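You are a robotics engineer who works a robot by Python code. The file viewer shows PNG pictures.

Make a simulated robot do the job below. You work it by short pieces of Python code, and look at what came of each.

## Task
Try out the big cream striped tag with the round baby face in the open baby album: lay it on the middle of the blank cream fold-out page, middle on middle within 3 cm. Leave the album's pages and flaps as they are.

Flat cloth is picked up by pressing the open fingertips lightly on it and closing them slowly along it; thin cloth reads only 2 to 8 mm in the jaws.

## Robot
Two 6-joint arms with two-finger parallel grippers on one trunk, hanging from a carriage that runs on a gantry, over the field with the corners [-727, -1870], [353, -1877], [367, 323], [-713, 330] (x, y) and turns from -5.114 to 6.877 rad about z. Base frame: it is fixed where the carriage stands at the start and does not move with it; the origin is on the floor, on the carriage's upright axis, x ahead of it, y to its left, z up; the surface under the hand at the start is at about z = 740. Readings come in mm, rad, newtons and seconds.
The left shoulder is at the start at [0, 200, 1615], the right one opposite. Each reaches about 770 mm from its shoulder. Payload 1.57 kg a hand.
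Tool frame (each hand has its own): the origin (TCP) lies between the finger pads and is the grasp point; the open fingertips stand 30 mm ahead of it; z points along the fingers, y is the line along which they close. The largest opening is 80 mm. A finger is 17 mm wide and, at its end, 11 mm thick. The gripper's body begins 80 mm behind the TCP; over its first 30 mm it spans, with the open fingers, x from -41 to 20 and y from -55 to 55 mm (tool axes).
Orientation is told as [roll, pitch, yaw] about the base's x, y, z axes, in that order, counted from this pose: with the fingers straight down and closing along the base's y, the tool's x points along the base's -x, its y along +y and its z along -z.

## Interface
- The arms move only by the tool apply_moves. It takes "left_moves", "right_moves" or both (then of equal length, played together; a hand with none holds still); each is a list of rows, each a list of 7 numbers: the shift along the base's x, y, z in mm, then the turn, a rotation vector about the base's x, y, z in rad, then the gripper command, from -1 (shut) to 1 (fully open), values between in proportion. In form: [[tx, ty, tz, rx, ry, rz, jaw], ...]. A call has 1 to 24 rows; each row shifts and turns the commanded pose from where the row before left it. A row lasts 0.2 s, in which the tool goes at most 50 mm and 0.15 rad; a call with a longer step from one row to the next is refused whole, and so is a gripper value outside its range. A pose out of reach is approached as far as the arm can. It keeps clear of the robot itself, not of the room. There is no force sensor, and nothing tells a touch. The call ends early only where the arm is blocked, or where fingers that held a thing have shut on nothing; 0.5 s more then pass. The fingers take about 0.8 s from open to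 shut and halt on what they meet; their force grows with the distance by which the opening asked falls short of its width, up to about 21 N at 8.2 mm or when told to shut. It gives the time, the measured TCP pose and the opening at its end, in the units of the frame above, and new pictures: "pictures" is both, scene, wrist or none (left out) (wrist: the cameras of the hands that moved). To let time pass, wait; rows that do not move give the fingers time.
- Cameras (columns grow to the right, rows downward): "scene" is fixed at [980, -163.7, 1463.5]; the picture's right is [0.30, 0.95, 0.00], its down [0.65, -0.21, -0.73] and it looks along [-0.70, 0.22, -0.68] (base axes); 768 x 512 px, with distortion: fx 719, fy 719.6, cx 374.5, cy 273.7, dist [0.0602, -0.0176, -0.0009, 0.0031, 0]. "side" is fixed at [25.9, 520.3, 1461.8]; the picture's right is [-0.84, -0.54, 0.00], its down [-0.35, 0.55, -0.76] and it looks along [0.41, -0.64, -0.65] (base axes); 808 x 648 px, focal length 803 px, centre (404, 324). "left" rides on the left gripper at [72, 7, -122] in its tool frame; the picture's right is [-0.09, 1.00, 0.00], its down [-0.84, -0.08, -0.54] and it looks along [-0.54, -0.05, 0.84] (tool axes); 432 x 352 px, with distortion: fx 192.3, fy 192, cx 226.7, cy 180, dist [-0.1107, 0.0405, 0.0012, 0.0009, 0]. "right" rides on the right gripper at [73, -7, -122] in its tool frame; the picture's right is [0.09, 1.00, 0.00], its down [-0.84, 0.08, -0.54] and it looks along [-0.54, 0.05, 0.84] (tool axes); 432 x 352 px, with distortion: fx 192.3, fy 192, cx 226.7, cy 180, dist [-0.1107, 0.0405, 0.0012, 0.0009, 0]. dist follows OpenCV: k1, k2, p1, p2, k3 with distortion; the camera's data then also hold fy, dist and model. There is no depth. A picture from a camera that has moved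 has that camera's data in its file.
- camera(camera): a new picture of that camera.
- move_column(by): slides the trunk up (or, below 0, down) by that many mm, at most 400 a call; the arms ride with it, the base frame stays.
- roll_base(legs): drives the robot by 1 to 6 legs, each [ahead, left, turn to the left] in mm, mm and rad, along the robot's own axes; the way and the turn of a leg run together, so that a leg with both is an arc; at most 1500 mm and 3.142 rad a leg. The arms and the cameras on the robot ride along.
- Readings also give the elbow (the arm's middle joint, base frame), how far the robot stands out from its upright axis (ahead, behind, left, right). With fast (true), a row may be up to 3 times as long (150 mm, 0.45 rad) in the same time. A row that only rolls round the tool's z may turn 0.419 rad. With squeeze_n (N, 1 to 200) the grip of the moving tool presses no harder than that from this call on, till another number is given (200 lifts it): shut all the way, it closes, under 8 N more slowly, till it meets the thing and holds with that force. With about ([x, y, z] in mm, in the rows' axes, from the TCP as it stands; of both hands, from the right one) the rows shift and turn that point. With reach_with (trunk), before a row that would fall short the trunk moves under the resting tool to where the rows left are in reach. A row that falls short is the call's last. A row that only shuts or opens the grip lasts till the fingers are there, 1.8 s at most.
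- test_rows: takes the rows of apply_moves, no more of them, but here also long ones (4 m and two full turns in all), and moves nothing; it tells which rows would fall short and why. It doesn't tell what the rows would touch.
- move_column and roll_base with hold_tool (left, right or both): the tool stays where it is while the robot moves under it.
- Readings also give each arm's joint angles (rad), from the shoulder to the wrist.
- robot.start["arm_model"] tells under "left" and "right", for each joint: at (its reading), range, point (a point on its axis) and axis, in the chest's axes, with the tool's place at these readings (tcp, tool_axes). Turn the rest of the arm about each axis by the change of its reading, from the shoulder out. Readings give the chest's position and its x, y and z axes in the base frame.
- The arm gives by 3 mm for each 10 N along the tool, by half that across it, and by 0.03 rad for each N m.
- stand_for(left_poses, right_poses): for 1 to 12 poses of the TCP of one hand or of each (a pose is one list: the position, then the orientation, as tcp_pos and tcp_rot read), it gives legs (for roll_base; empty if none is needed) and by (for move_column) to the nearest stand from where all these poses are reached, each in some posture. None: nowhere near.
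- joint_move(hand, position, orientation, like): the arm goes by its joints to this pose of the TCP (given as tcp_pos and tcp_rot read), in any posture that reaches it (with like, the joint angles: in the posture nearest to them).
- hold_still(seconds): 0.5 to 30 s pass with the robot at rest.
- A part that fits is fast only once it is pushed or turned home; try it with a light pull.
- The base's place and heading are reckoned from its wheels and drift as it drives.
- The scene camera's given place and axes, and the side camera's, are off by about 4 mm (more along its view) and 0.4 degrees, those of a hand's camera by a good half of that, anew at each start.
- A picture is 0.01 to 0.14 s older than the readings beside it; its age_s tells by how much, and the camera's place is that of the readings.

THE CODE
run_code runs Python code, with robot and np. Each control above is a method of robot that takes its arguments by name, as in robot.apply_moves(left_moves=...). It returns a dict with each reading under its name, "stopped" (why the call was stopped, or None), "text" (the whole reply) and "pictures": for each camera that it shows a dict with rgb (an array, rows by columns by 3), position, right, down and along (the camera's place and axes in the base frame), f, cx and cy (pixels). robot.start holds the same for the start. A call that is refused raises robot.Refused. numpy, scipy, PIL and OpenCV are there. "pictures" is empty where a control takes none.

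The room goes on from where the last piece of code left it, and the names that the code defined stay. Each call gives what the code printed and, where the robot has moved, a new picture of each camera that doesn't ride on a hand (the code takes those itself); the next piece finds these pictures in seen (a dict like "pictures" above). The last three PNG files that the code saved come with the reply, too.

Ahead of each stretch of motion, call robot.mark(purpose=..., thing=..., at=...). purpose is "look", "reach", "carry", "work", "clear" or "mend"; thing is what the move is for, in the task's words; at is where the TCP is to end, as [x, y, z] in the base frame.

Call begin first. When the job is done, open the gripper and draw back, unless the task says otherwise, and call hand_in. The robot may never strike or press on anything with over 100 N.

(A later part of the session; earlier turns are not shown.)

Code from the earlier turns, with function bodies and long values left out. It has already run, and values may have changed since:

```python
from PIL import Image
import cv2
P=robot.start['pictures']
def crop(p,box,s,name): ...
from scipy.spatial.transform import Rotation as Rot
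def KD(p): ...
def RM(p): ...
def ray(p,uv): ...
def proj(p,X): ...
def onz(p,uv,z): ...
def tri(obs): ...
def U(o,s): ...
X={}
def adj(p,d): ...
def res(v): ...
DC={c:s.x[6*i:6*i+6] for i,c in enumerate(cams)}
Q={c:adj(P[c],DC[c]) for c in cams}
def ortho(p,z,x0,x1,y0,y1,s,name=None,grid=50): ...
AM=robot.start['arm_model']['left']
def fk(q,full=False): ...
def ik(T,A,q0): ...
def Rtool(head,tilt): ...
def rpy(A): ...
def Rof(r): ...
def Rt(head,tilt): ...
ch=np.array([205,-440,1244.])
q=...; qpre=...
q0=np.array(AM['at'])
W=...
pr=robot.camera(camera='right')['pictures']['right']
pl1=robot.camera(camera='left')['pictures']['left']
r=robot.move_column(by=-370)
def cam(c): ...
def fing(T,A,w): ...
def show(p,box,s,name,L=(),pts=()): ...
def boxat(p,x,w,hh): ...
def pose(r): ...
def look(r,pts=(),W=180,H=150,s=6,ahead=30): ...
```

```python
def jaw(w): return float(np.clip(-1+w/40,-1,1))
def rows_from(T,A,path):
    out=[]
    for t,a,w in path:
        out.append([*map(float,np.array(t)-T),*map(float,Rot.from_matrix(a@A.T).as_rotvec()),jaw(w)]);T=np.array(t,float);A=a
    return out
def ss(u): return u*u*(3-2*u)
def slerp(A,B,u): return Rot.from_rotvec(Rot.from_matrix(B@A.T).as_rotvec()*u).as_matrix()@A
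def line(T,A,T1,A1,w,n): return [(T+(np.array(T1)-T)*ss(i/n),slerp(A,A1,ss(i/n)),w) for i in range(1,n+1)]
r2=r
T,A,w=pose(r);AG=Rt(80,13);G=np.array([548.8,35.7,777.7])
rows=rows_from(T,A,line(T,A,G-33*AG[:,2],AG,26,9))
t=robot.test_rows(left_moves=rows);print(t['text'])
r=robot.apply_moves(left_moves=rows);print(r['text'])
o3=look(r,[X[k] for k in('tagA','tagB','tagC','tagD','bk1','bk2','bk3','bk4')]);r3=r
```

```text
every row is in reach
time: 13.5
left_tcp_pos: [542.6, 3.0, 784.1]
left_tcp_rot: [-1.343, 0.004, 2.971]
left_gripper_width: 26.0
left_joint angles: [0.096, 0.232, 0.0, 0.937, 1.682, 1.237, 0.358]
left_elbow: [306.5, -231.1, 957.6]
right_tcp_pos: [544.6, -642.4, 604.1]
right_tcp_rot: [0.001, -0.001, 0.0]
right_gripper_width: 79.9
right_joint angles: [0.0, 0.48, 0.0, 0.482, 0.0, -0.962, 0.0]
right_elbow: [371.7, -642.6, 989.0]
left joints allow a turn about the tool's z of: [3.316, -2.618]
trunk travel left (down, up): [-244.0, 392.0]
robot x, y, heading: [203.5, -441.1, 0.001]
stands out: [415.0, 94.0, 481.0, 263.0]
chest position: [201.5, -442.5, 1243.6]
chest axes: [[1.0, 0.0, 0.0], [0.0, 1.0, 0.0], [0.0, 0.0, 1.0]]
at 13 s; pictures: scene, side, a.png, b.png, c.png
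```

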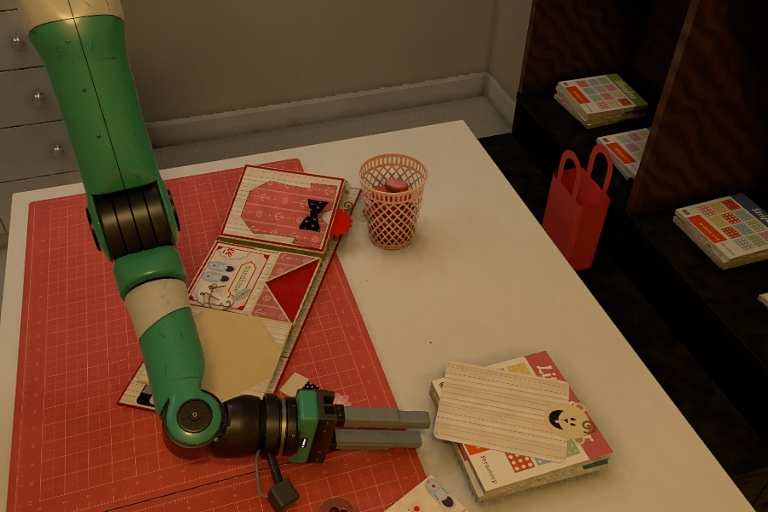

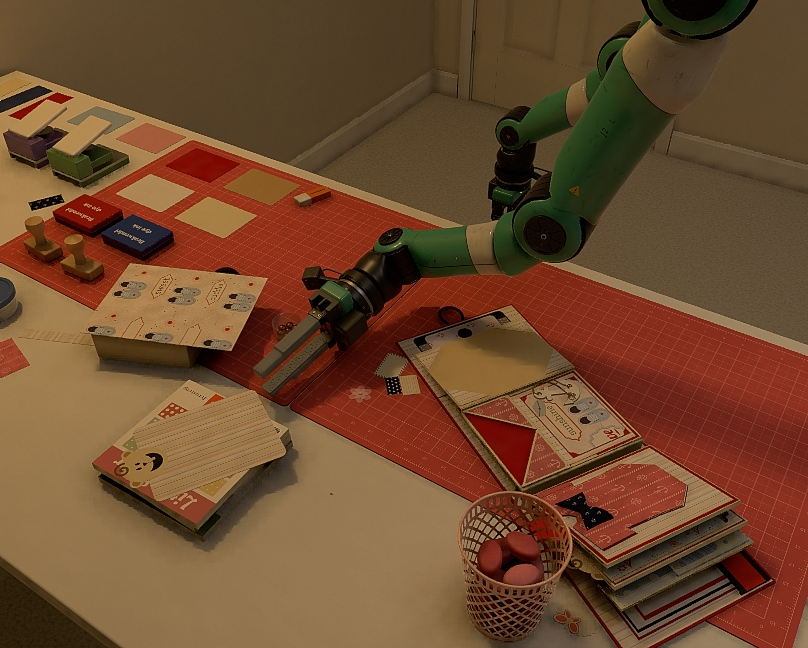

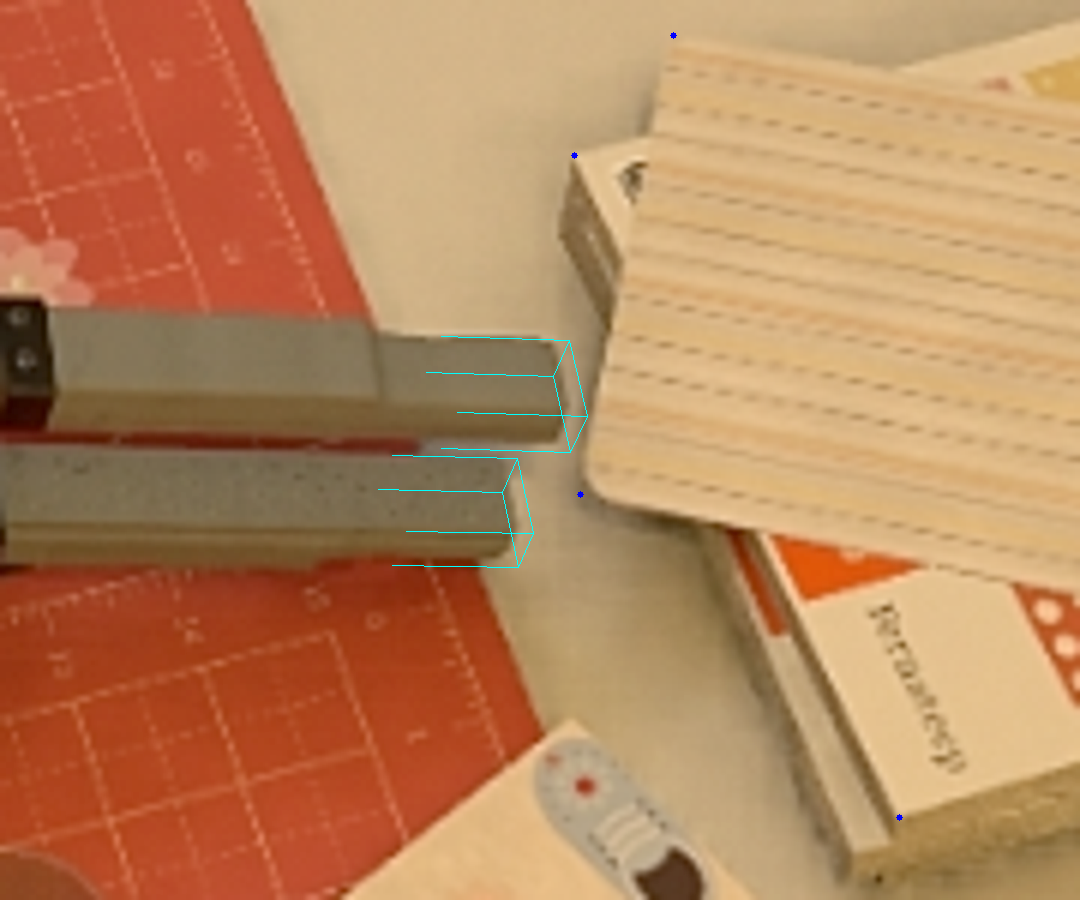

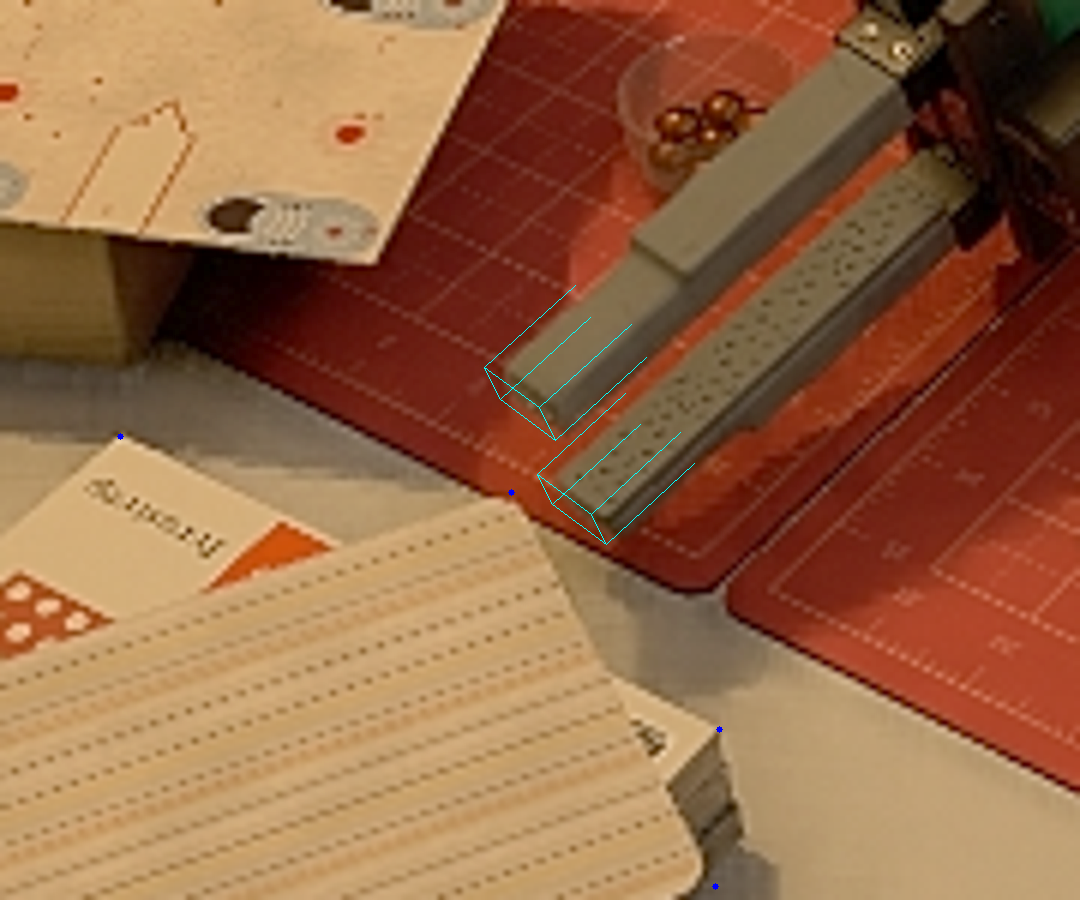

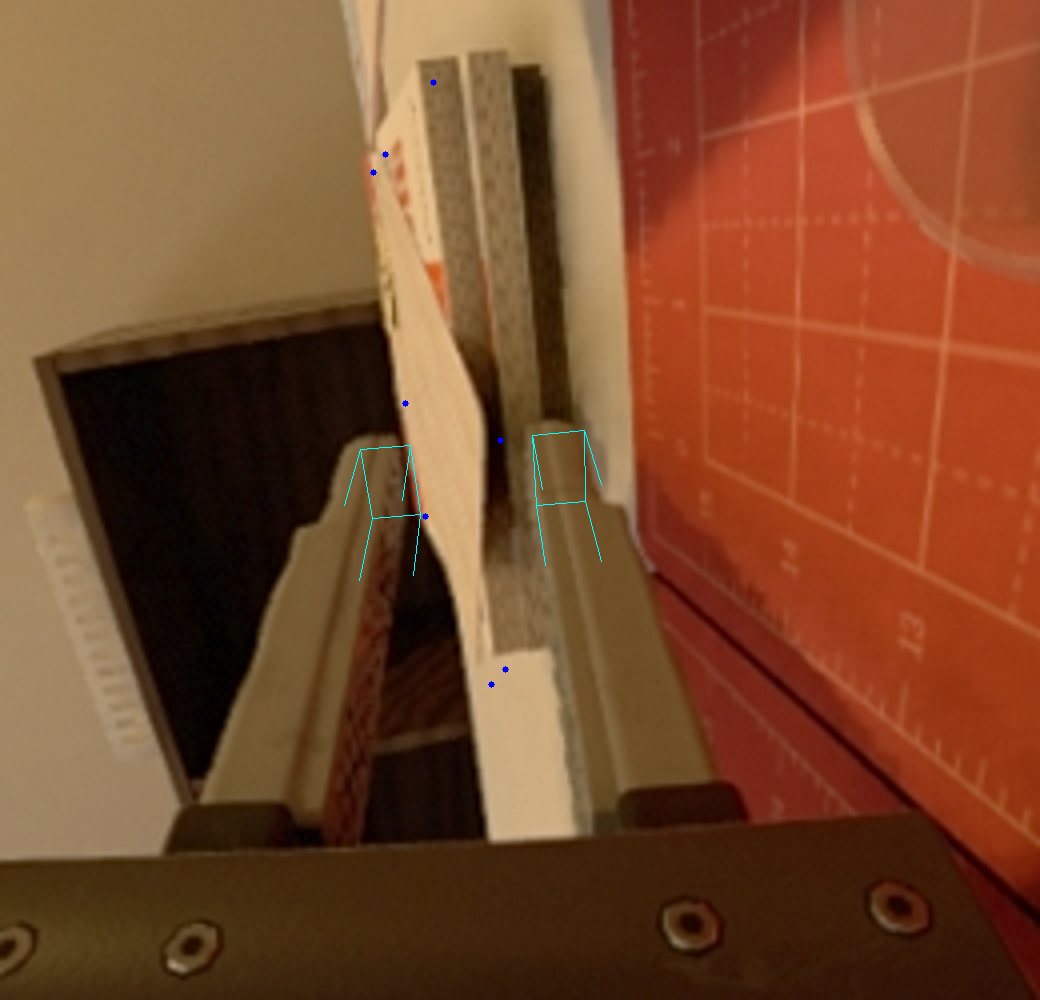

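```python
T,A,w=pose(r)
G=T+33.5*AG[:,2]+[0.3,0,2.0]
robot.mark(purpose='reach',thing='big cream striped tag with the round baby face',at=list(map(float,G)))
rows=rows_from(T,AG,line(T,AG,G,AG,26,5))+[[0,0,0,0,0,0,jaw(26)],[0,0,0,0,0,0,-1]]
r=robot.apply_moves(left_moves=rows);print(r['text'])
o4=look(r,[X[k] for k in('tagA','tagB','tagC','tagD','bk1','bk2','bk3','bk4')],W=270,H=220,s=4,ahead=90);r4=r
```

```text
time: 15.6
left_tcp_pos: [551.0, 36.8, 783.3]
left_tcp_rot: [-1.36, 0.003, 2.972]
left_gripper_width: 1.7
left_joint angles: [0.195, 0.307, 0.0, 0.789, 1.599, 1.152, 0.433]
left_elbow: [325.0, -216.8, 966.0]
right_tcp_pos: [545.8, -640.5, 604.0]
right_tcp_rot: [0.001, -0.001, 0.0]
right_gripper_width: 79.9
right_joint angles: [0.0, 0.482, 0.0, 0.478, 0.0, -0.96, 0.0]
right_elbow: [372.9, -643.0, 992.8]
left joints allow a turn about the tool's z of: [3.316, -2.443]
trunk travel left (down, up): [-244.0, 392.0]
robot x, y, heading: [203.5, -441.1, 0.001]
stands out: [422.0, 94.0, 511.0, 262.0]
chest position: [201.7, -442.0, 1243.8]
chest axes: [[1.0, 0.0, 0.0002], [0.0, 1.0, 0.0005], [-0.0002, -0.0005, 1.0]]
at 16 s; pictures: scene, side, a.png, b.png, c.png
```

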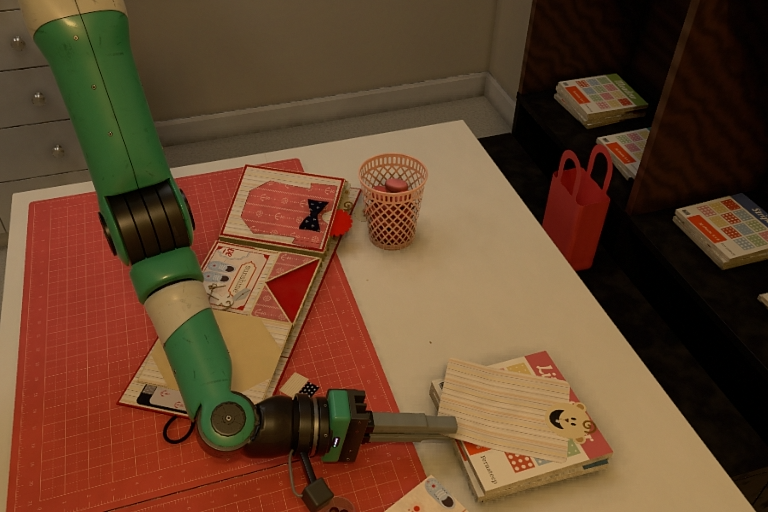

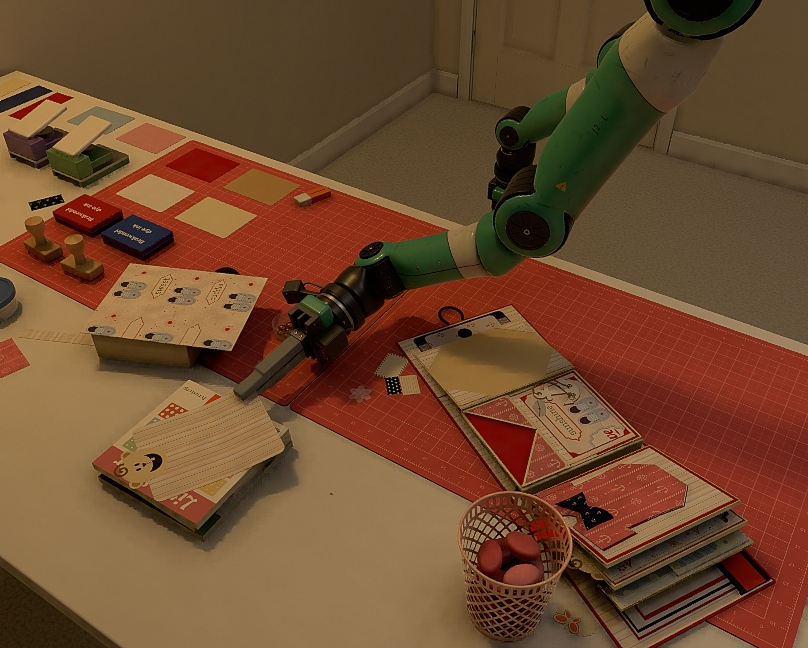

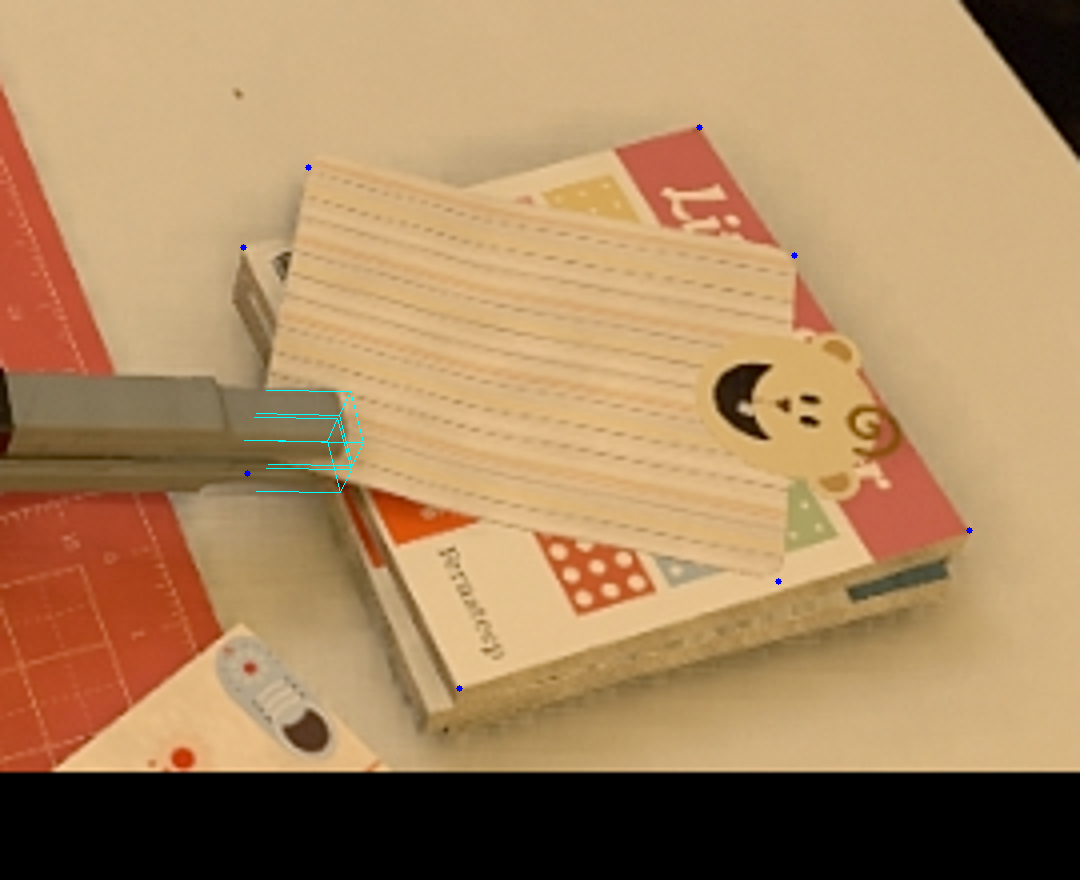

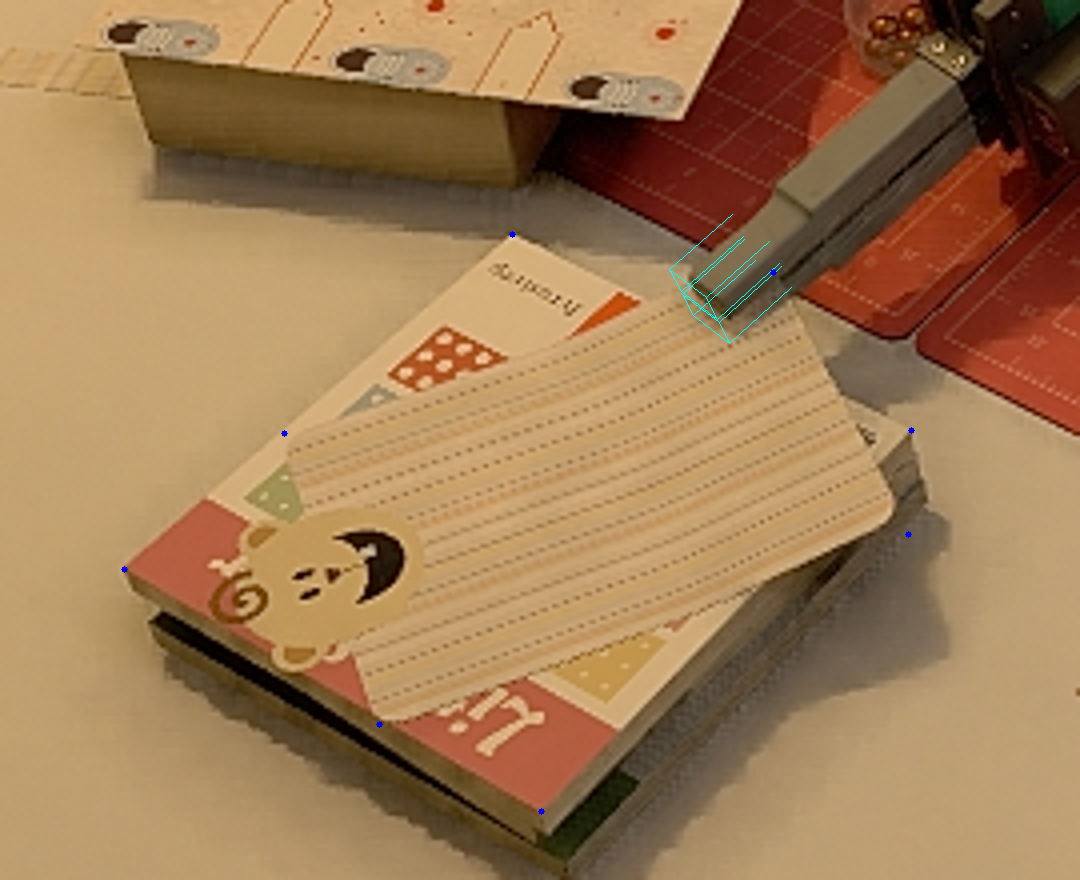

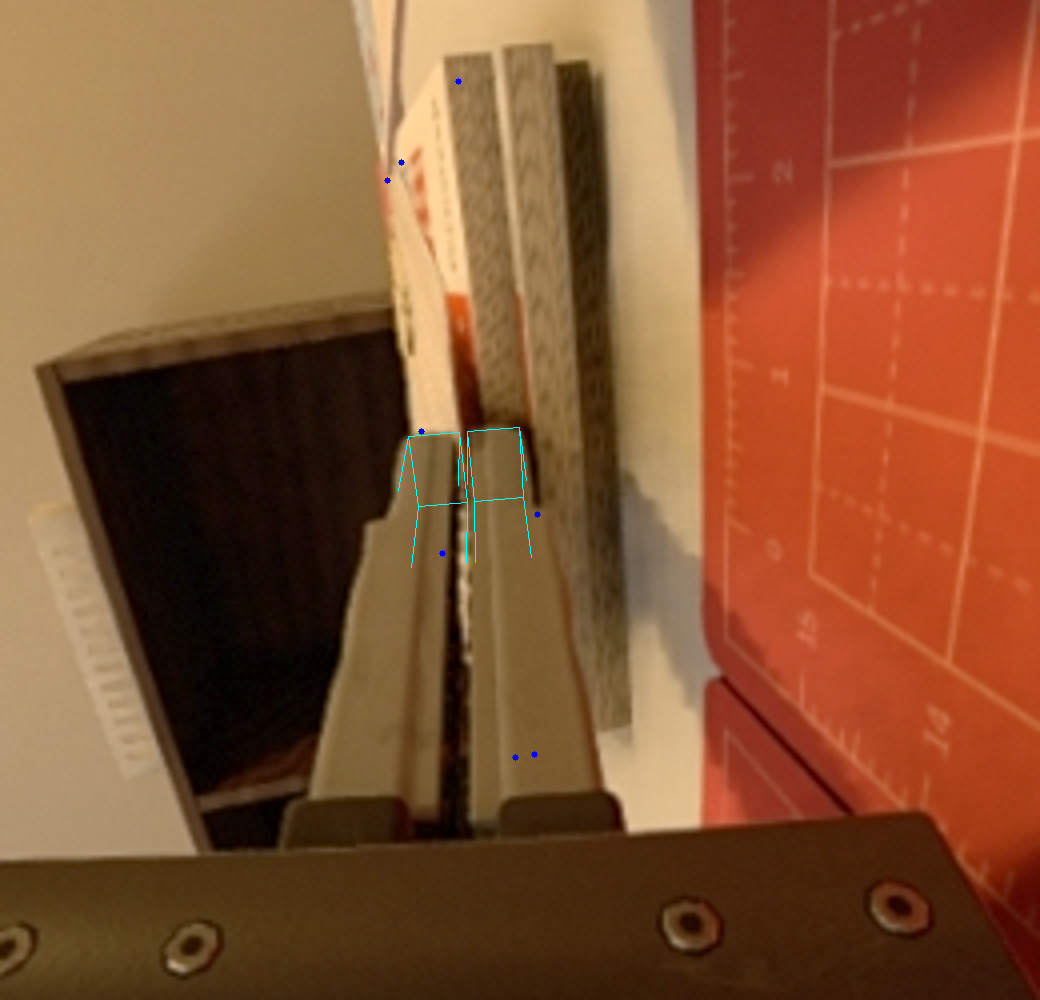

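```python
robot.mark(purpose='carry',thing='big cream striped tag with the round baby face',at=[345,-276,772])
T=G.copy();A1=Rt(80,5);n=9
path=[]
for i in range(1,n+1):
    u=ss(i/n);path.append((T+[-25*u**3,-38*u**3,66*u],slerp(AG,A1,u),0))
r=robot.apply_moves(left_moves=rows_from(T,AG,path));print(r['text'])
o5=look(r,[],W=240,H=200,s=5,ahead=100);r5=r
```

```text
time: 17.9
left_tcp_pos: [524.7, -0.8, 846.1]
left_tcp_rot: [-1.483, 0.004, 2.967]
left_gripper_width: 0.5
left_joint angles: [0.072, 0.094, 0.0, 1.267, 1.606, 1.312, 0.197]
left_elbow: [266.6, -238.7, 945.3]
right_tcp_pos: [545.2, -641.1, 604.0]
right_tcp_rot: [0.001, -0.001, 0.0]
right_gripper_width: 79.9
right_joint angles: [0.0, 0.482, 0.0, 0.48, 0.0, -0.962, 0.0]
right_elbow: [372.2, -642.3, 991.3]
left joints allow a turn about the tool's z of: [3.142, -2.793]
trunk travel left (down, up): [-244.0, 392.0]
robot x, y, heading: [203.5, -441.1, 0.001]
stands out: [395.0, 94.0, 472.0, 263.0]
chest position: [201.5, -442.5, 1243.6]
chest axes: [[1.0, 0.0, 0.0], [0.0, 1.0, 0.0], [0.0, 0.0, 1.0]]
at 18 s; pictures: scene, side, a.png, b.png, c.png
```

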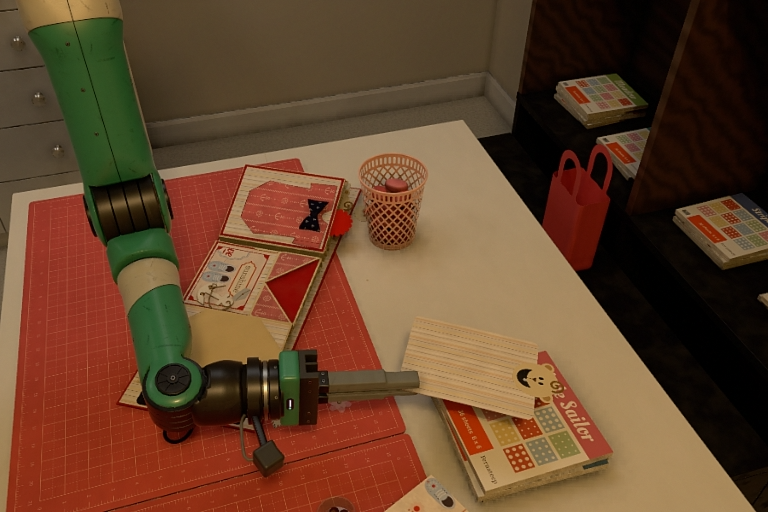

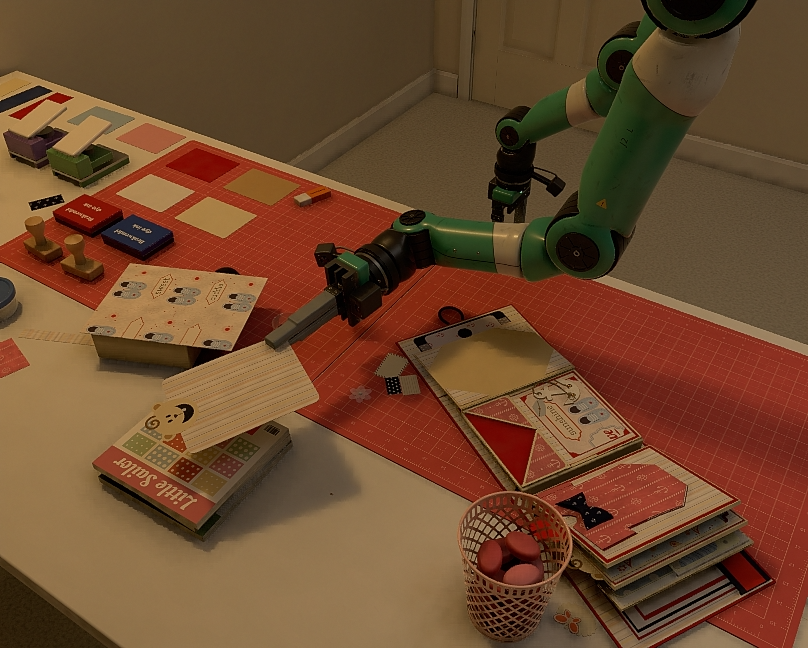

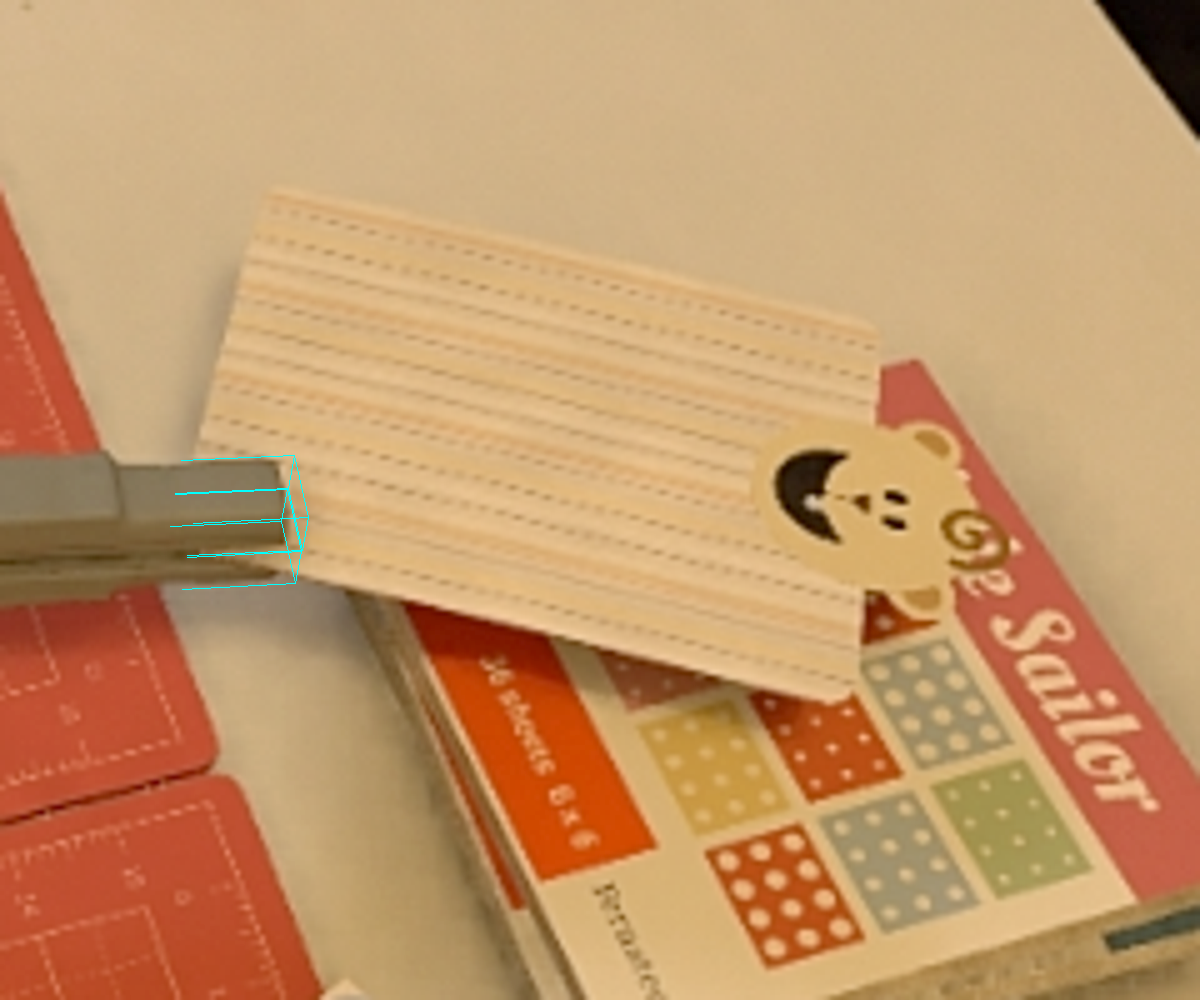

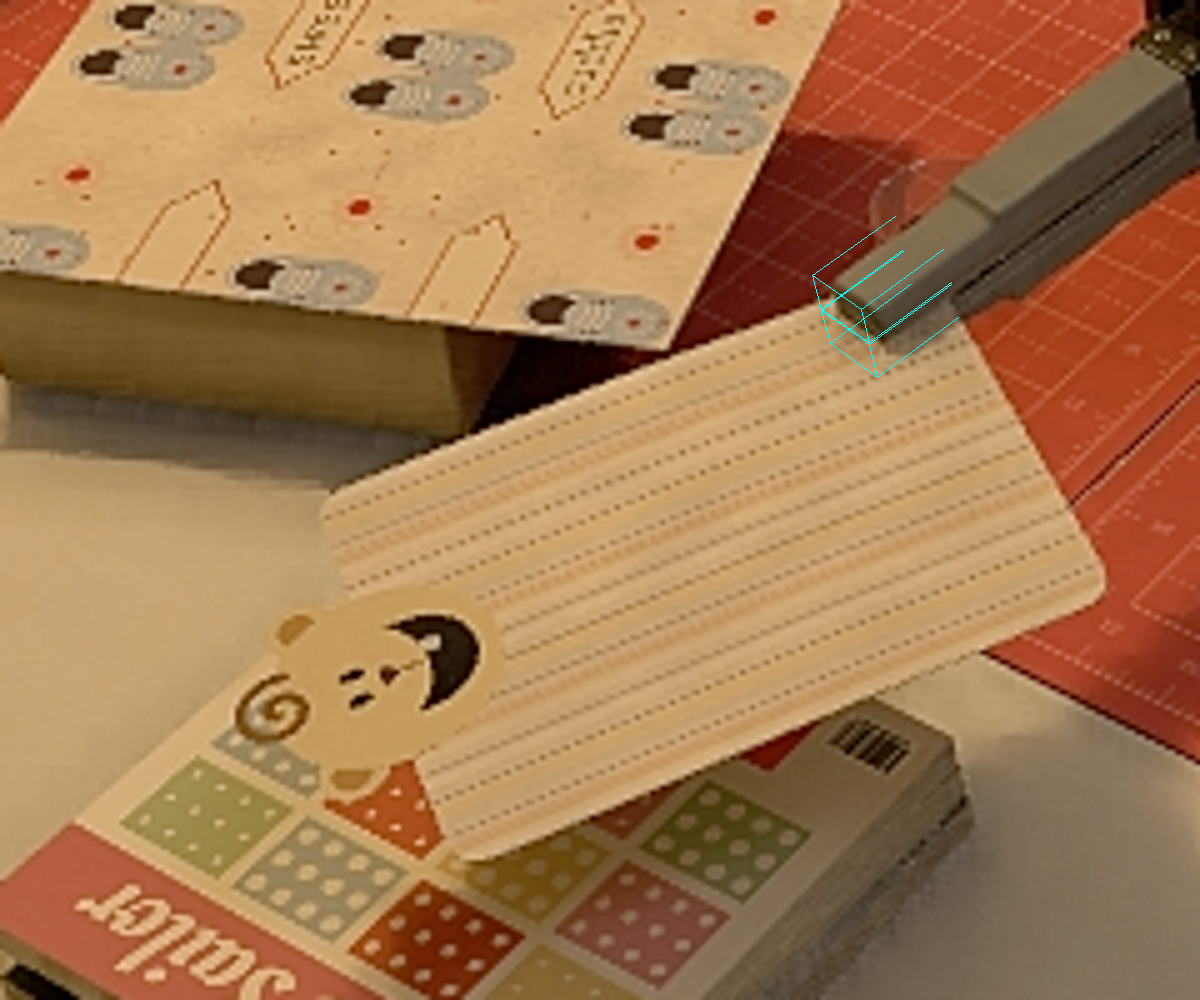

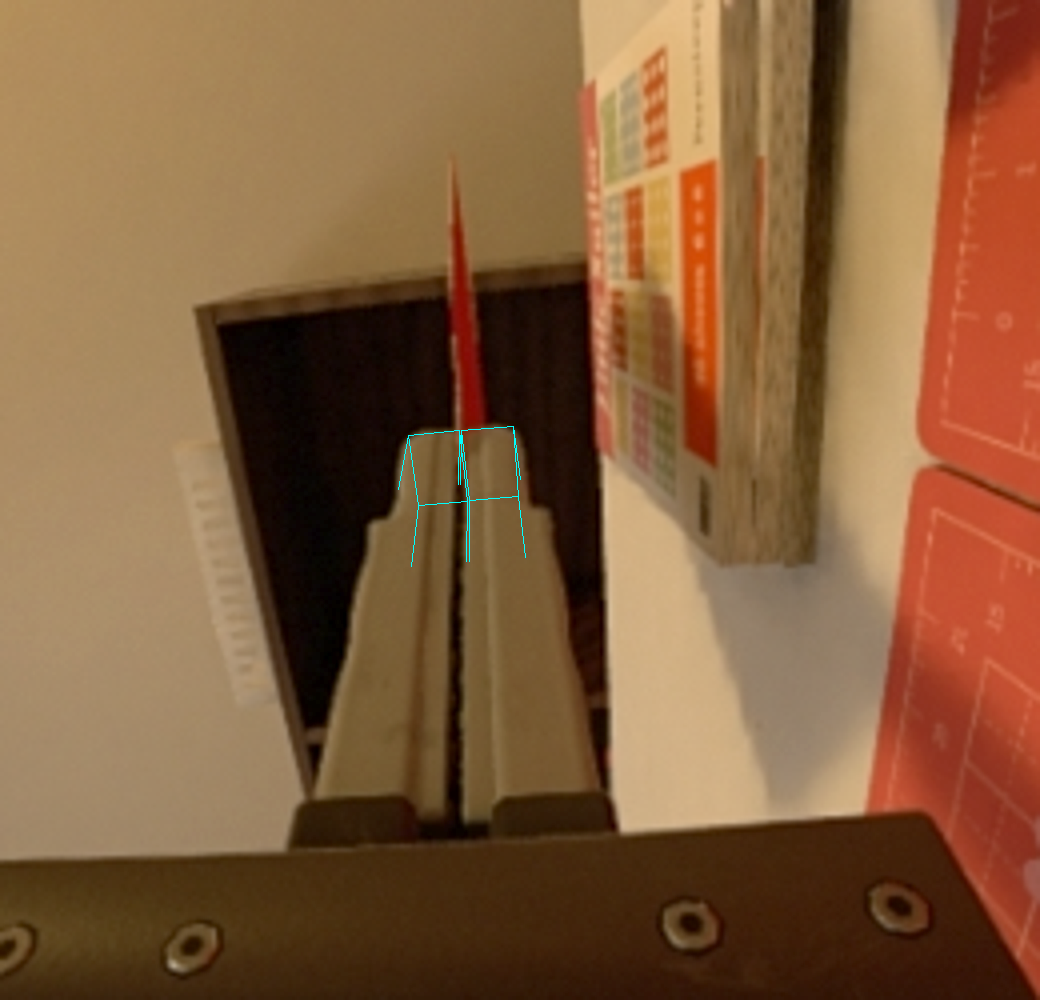

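```python
def pix(o,r,W,H,s,ahead):
    T,A,w=pose(r);return [U(boxat(o[c],T+ahead*A[:,2],W,H)[:2],s) for c in('scene','side')]
ua,ub=pix(o5,r5,240,200,5,100)
T,A,w=pose(r5);H5={}
for k,a,b in(('A',(270,183),(1117,595)),('C',(857,707),(314,498)),('D',(884,324),(456,869)),('nose',(862,501),(389,675))):
    x,e=tri([(o5['scene'],ua(*a)),(o5['side'],ub(*b))]);H5[k]=(x-T)@A;print(k,x,H5[k],e)
r=robot.roll_base(legs=[[-180,-277,0]]);print(r['text'])
o6=look(r,[X['pg1'],X['pg2'],X['pg3'],X['pg1']+X['pg3']-X['pg2']],W=240,H=200,s=5,ahead=100);r6=r
```

```text
A [429.087  59.484 837.78 ] [-104.664    4.122   43.287] [array([-0., -0.]), array([-0.,  0.])]
C [602.416 127.7   831.694] [ 54.155   2.287 140.789] [array([-0.4, -0.1]), array([-0.3,  0.1])]
D [503.822 185.632 825.552] [-53.027   4.477 181.061] [array([0.2, 0. ]), array([ 0.2, -0.1])]
nose [551.716 155.514 828.686] [ -0.617   3.436 159.546] [array([0.2, 0.1]), array([ 0.2, -0.1])]
time: 20.3
left_tcp_pos: [345.4, -277.3, 844.3]
left_tcp_rot: [-1.485, 0.004, 2.965]
left_gripper_width: 0.5
left_joint angles: [0.073, 0.096, 0.0, 1.262, 1.604, 1.312, 0.201]
left_elbow: [83.5, -512.1, 946.3]
right_tcp_pos: [365.0, -918.1, 603.8]
right_tcp_rot: [0.001, -0.001, -0.002]
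right_gripper_width: 79.9
right_joint angles: [0.0, 0.48, 0.0, 0.48, 0.0, -0.962, 0.0]
right_elbow: [190.6, -915.0, 992.3]
trunk travel left (down, up): [-244.0, 392.0]
robot x, y, heading: [22.5, -719.2, -0.003]
stands out: [395.0, 94.0, 472.0, 263.0]
chest position: [21.0, -716.8, 1244.7]
chest axes: [[1.0, -0.0019, -0.0002], [0.0019, 1.0, -0.0002], [0.0002, 0.0002, 1.0]]
at 20 s; pictures: scene, side, a.png, b.png, c.png
```

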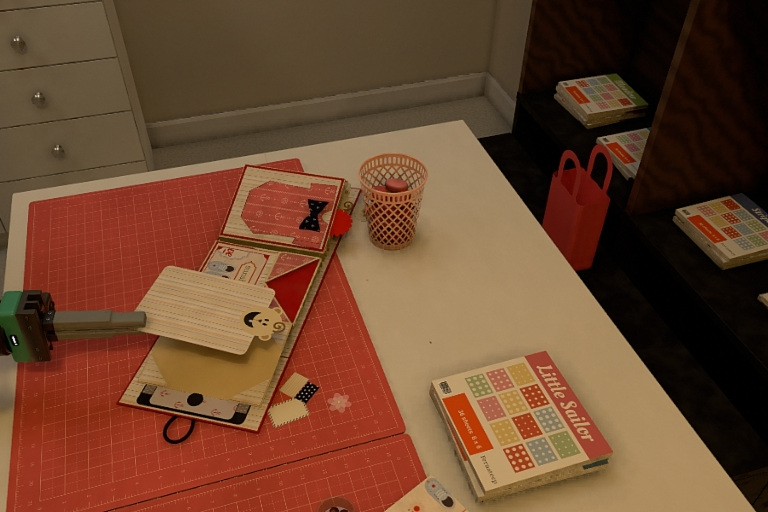

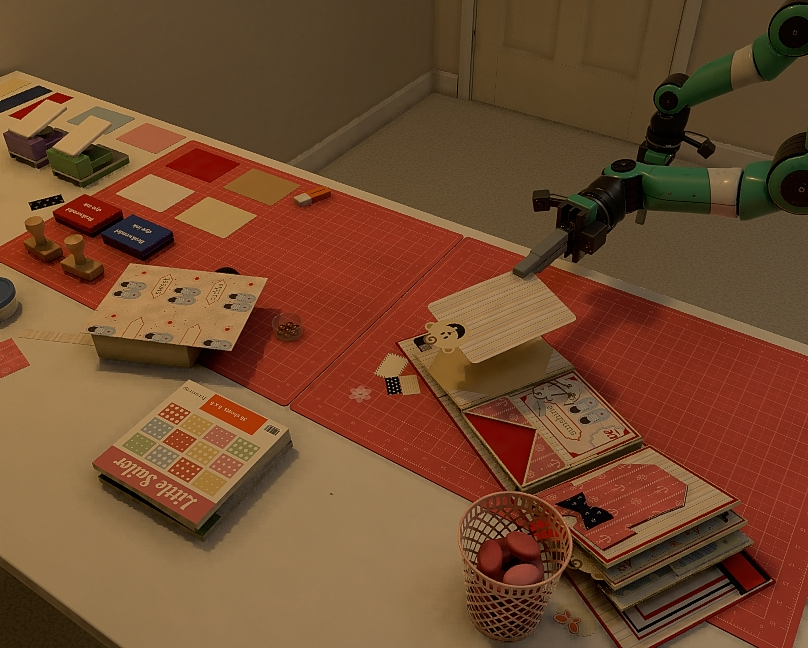

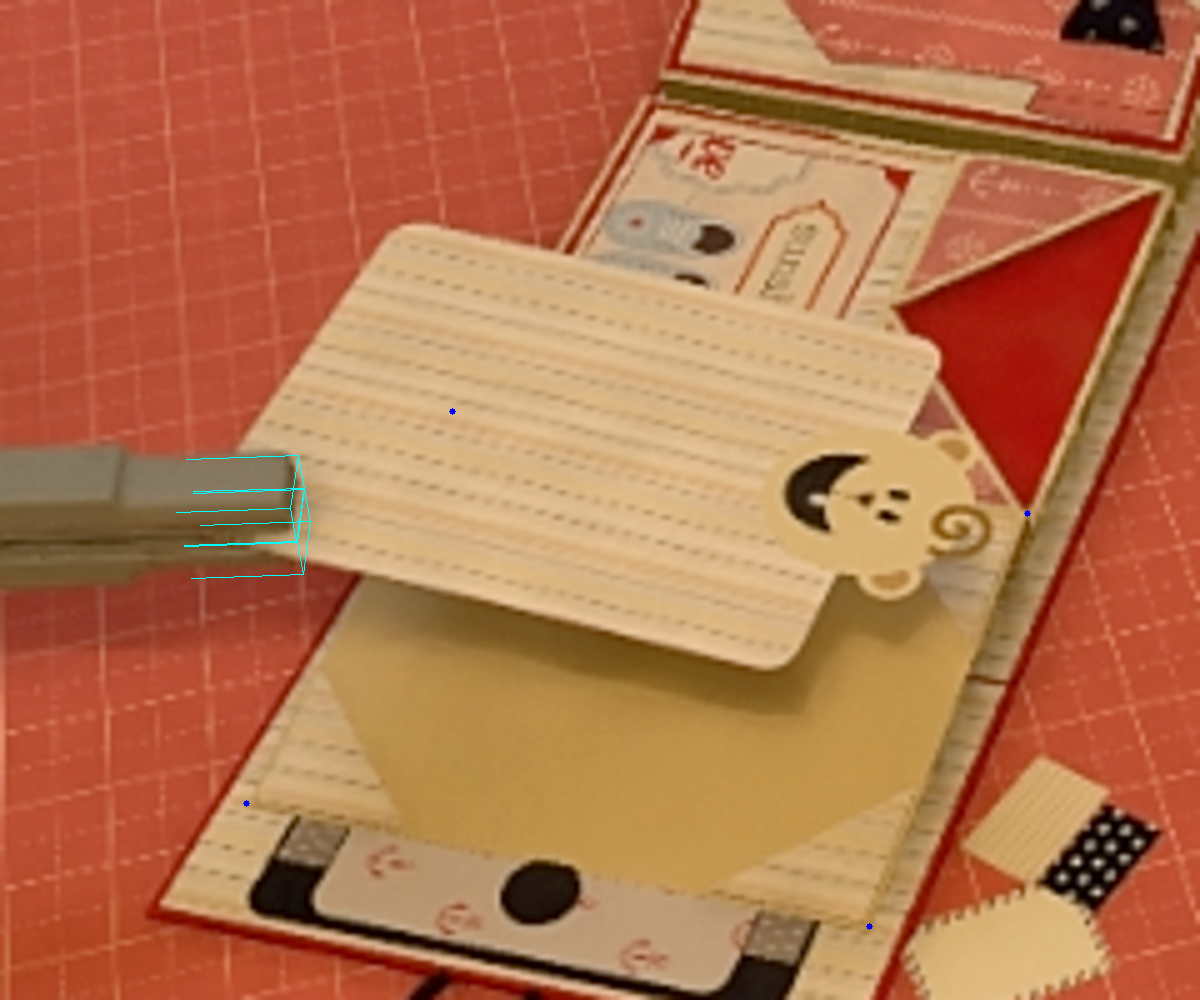

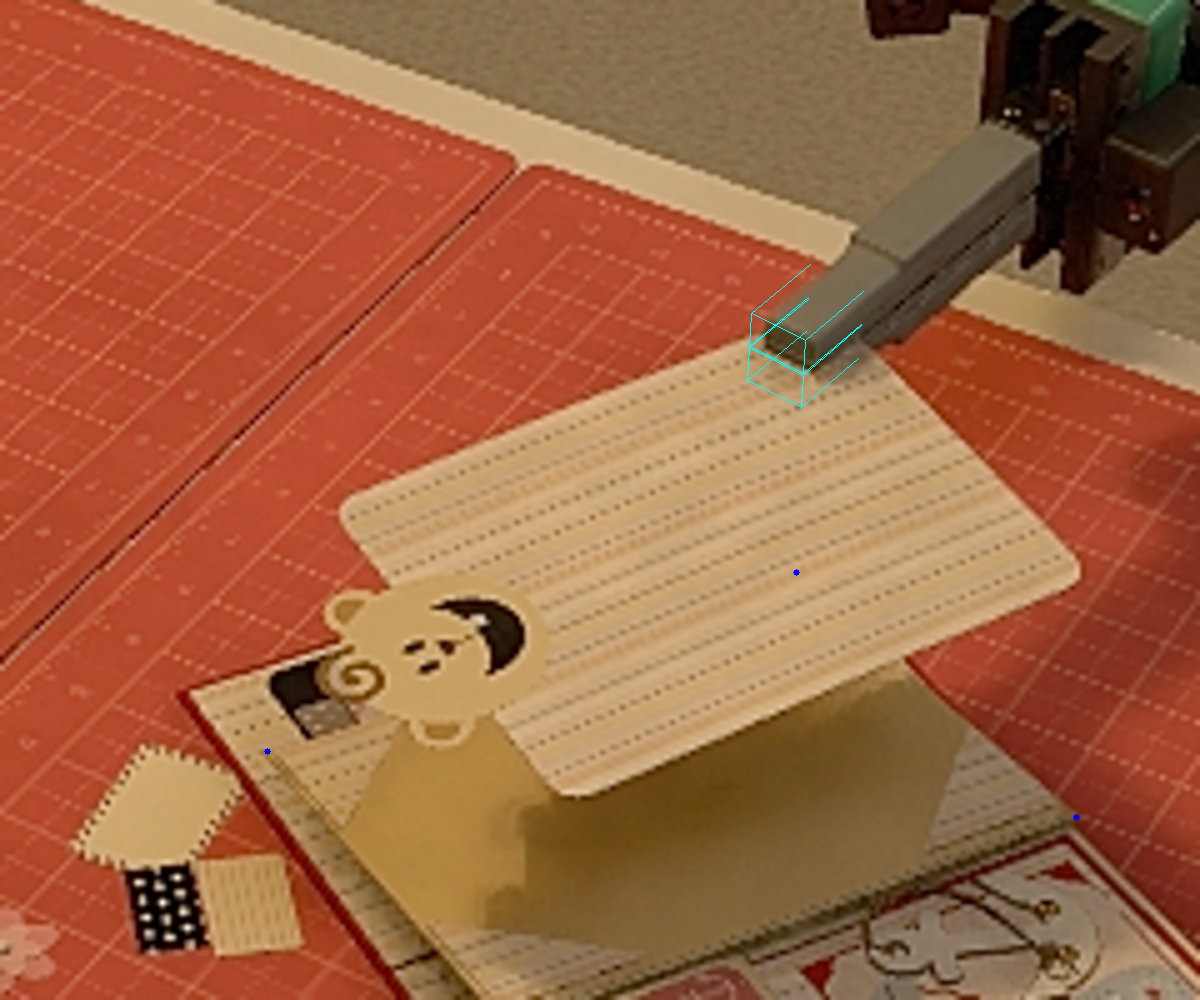

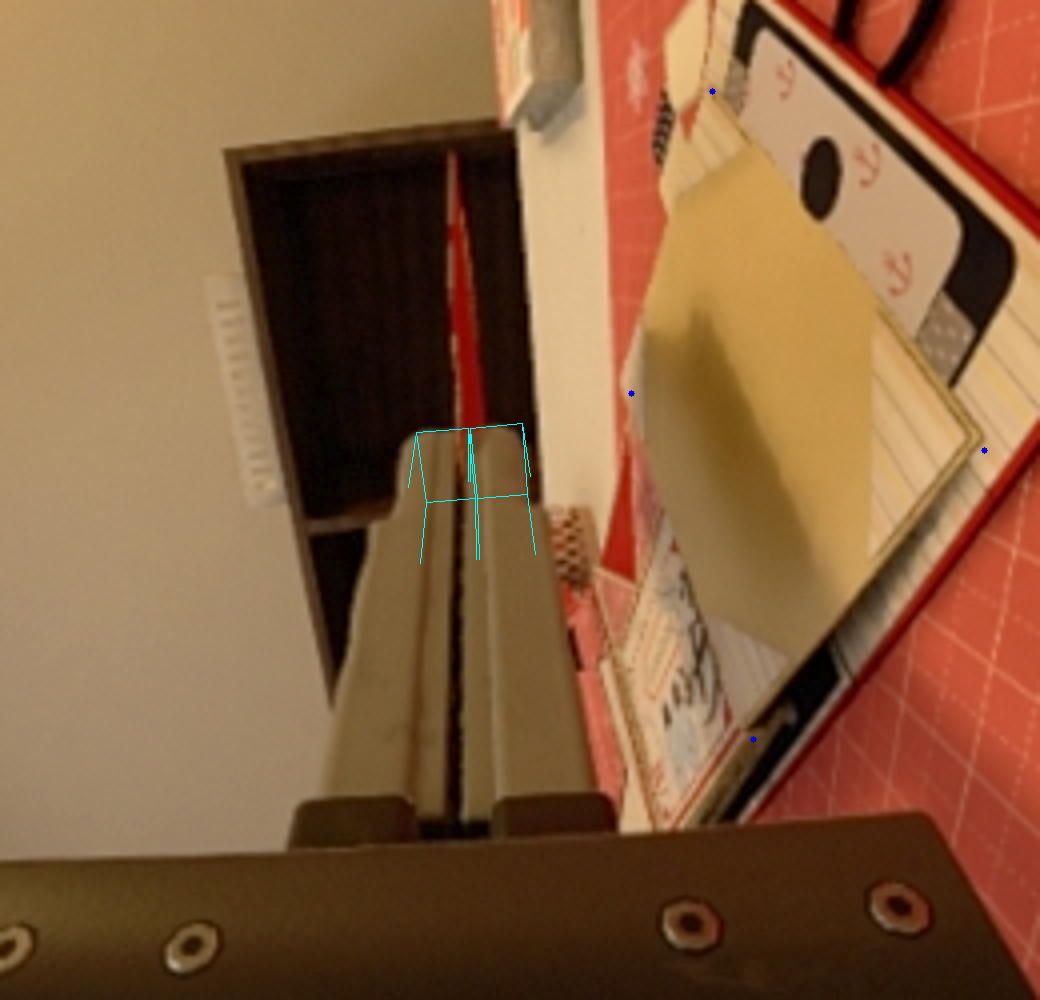

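```python
ua,ub=pix(o6,r6,240,200,5,100)
T,A,w=pose(r6);H6={};W6={}
for k,a,b in(('A',(396,220),(1092,576)),('C',(786,675),(330,504)),('D',(951,344),(568,803)),('nose',(866,498),(447,647))):
    x,e=tri([(o6['scene'],ua(*a)),(o6['side'],ub(*b))]);H6[k]=(x-T)@A;W6[k]=x;print(k,x,H6[k],e)
print('tag middle',(W6['A']+W6['C'])/2,'heading',np.degrees(np.arctan2(*(W6['D']-W6['A'])[[1,0]])))
PP=np.array([X[k] for k in('pg1','pg2','pg3','o1','o2','o3')]);pc=np.linalg.lstsq(np.c_[PP[:,:2],np.ones(6)],PP[:,2],rcond=None)[0]
pz=lambda x,y:pc@[x,y,1]
PC=(X['pg1']+X['pg3'])/2;print('page',PC,np.degrees(np.arctan2(*(X['pg2']-X['pg1'])[[1,0]])),pc,pz(350,-252),pz(341,-250))
print(o6['left']['position'],(o6['left']['position']-T)@A,(o5['left']['position']-pose(r5)[0])@pose(r5)[1])
```

```text
A [ 249.441 -216.673  837.819] [-105.142    2.368   43.188] [array([0.3, 0.2]), array([ 0.3, -0.2])]
C [ 423.451 -147.764  830.64 ] [ 54.026   1.723 141.902] [array([-0.3, -0.2]), array([-0.2,  0.2])]
D [323.374 -89.073 825.679] [-54.824   2.788 182.34 ] [array([-0.2, -0.1]), array([-0.3,  0.2])]
nose [ 372.687 -119.375  828.428] [ -0.945   2.077 161.033] [array([0.2, 0.1]), array([ 0.2, -0.1])]
tag middle [ 336.446 -182.219  834.23 ] heading 59.911552126194756
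page [ 338.986 -178.003  754.344] 59.201184851230494 [ -0.092   0.044 793.846] 750.4342093931534 751.3522351706298
[ 395.4 -409.5  848.9] [  72.465    6.105 -121.283] [  72.627    7.758 -121.321]
at 20 s; pictures: none, as the robot has not moved
```

```python
T,A,w=pose(r6);T=T+[0,0,0.8];A=Rt(79.9,5)
tip=T+30*A[:,2];A2=Rt(79.3,8)
tip2=np.array([tip[0]+0.7,tip[1]+3.5,785.5]);T2=tip2-30*A2[:,2]
robot.mark(purpose='carry',thing='big cream striped tag with the round baby face',at=list(map(float,T2)))
rows=rows_from(T,A,line(T,A,T2,A2,0,8));print(T2,robot.test_rows(left_moves=rows)['text'])
r=robot.apply_moves(left_moves=rows);print(r['text'])
PG=[X['pg1'],X['pg2'],X['pg3'],X['pg1']+X['pg3']-X['pg2']]
o7=look(r,PG,W=240,H=200,s=5,ahead=100);r7=r
```

```text
[ 345.825 -273.569  789.675] every row is in reach
time: 22.5
left_tcp_pos: [345.2, -274.9, 787.7]
left_tcp_rot: [-1.435, 0.003, 2.957]
left_gripper_width: 0.5
left_joint angles: [0.091, 0.178, 0.0, 0.937, 1.576, 1.265, 0.438]
left_elbow: [106.9, -510.6, 949.8]
right_tcp_pos: [365.0, -918.1, 603.8]
right_tcp_rot: [0.001, -0.001, -0.002]
right_gripper_width: 79.9
right_joint angles: [0.0, 0.48, 0.0, 0.48, 0.0, -0.962, 0.0]
right_elbow: [187.9, -918.4, 990.9]
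left joints allow a turn about the tool's z of: [3.316, -2.443]
trunk travel left (down, up): [-244.0, 392.0]
robot x, y, heading: [22.2, -719.6, -0.003]
stands out: [394.0, 94.0, 477.0, 263.0]
chest position: [20.9, -717.0, 1244.7]
chest axes: [[1.0, -0.0019, 0.0], [0.0019, 1.0, 0.0], [0.0, 0.0, 1.0]]
at 22 s; pictures: scene, side, a.png, b.png, c.png
```

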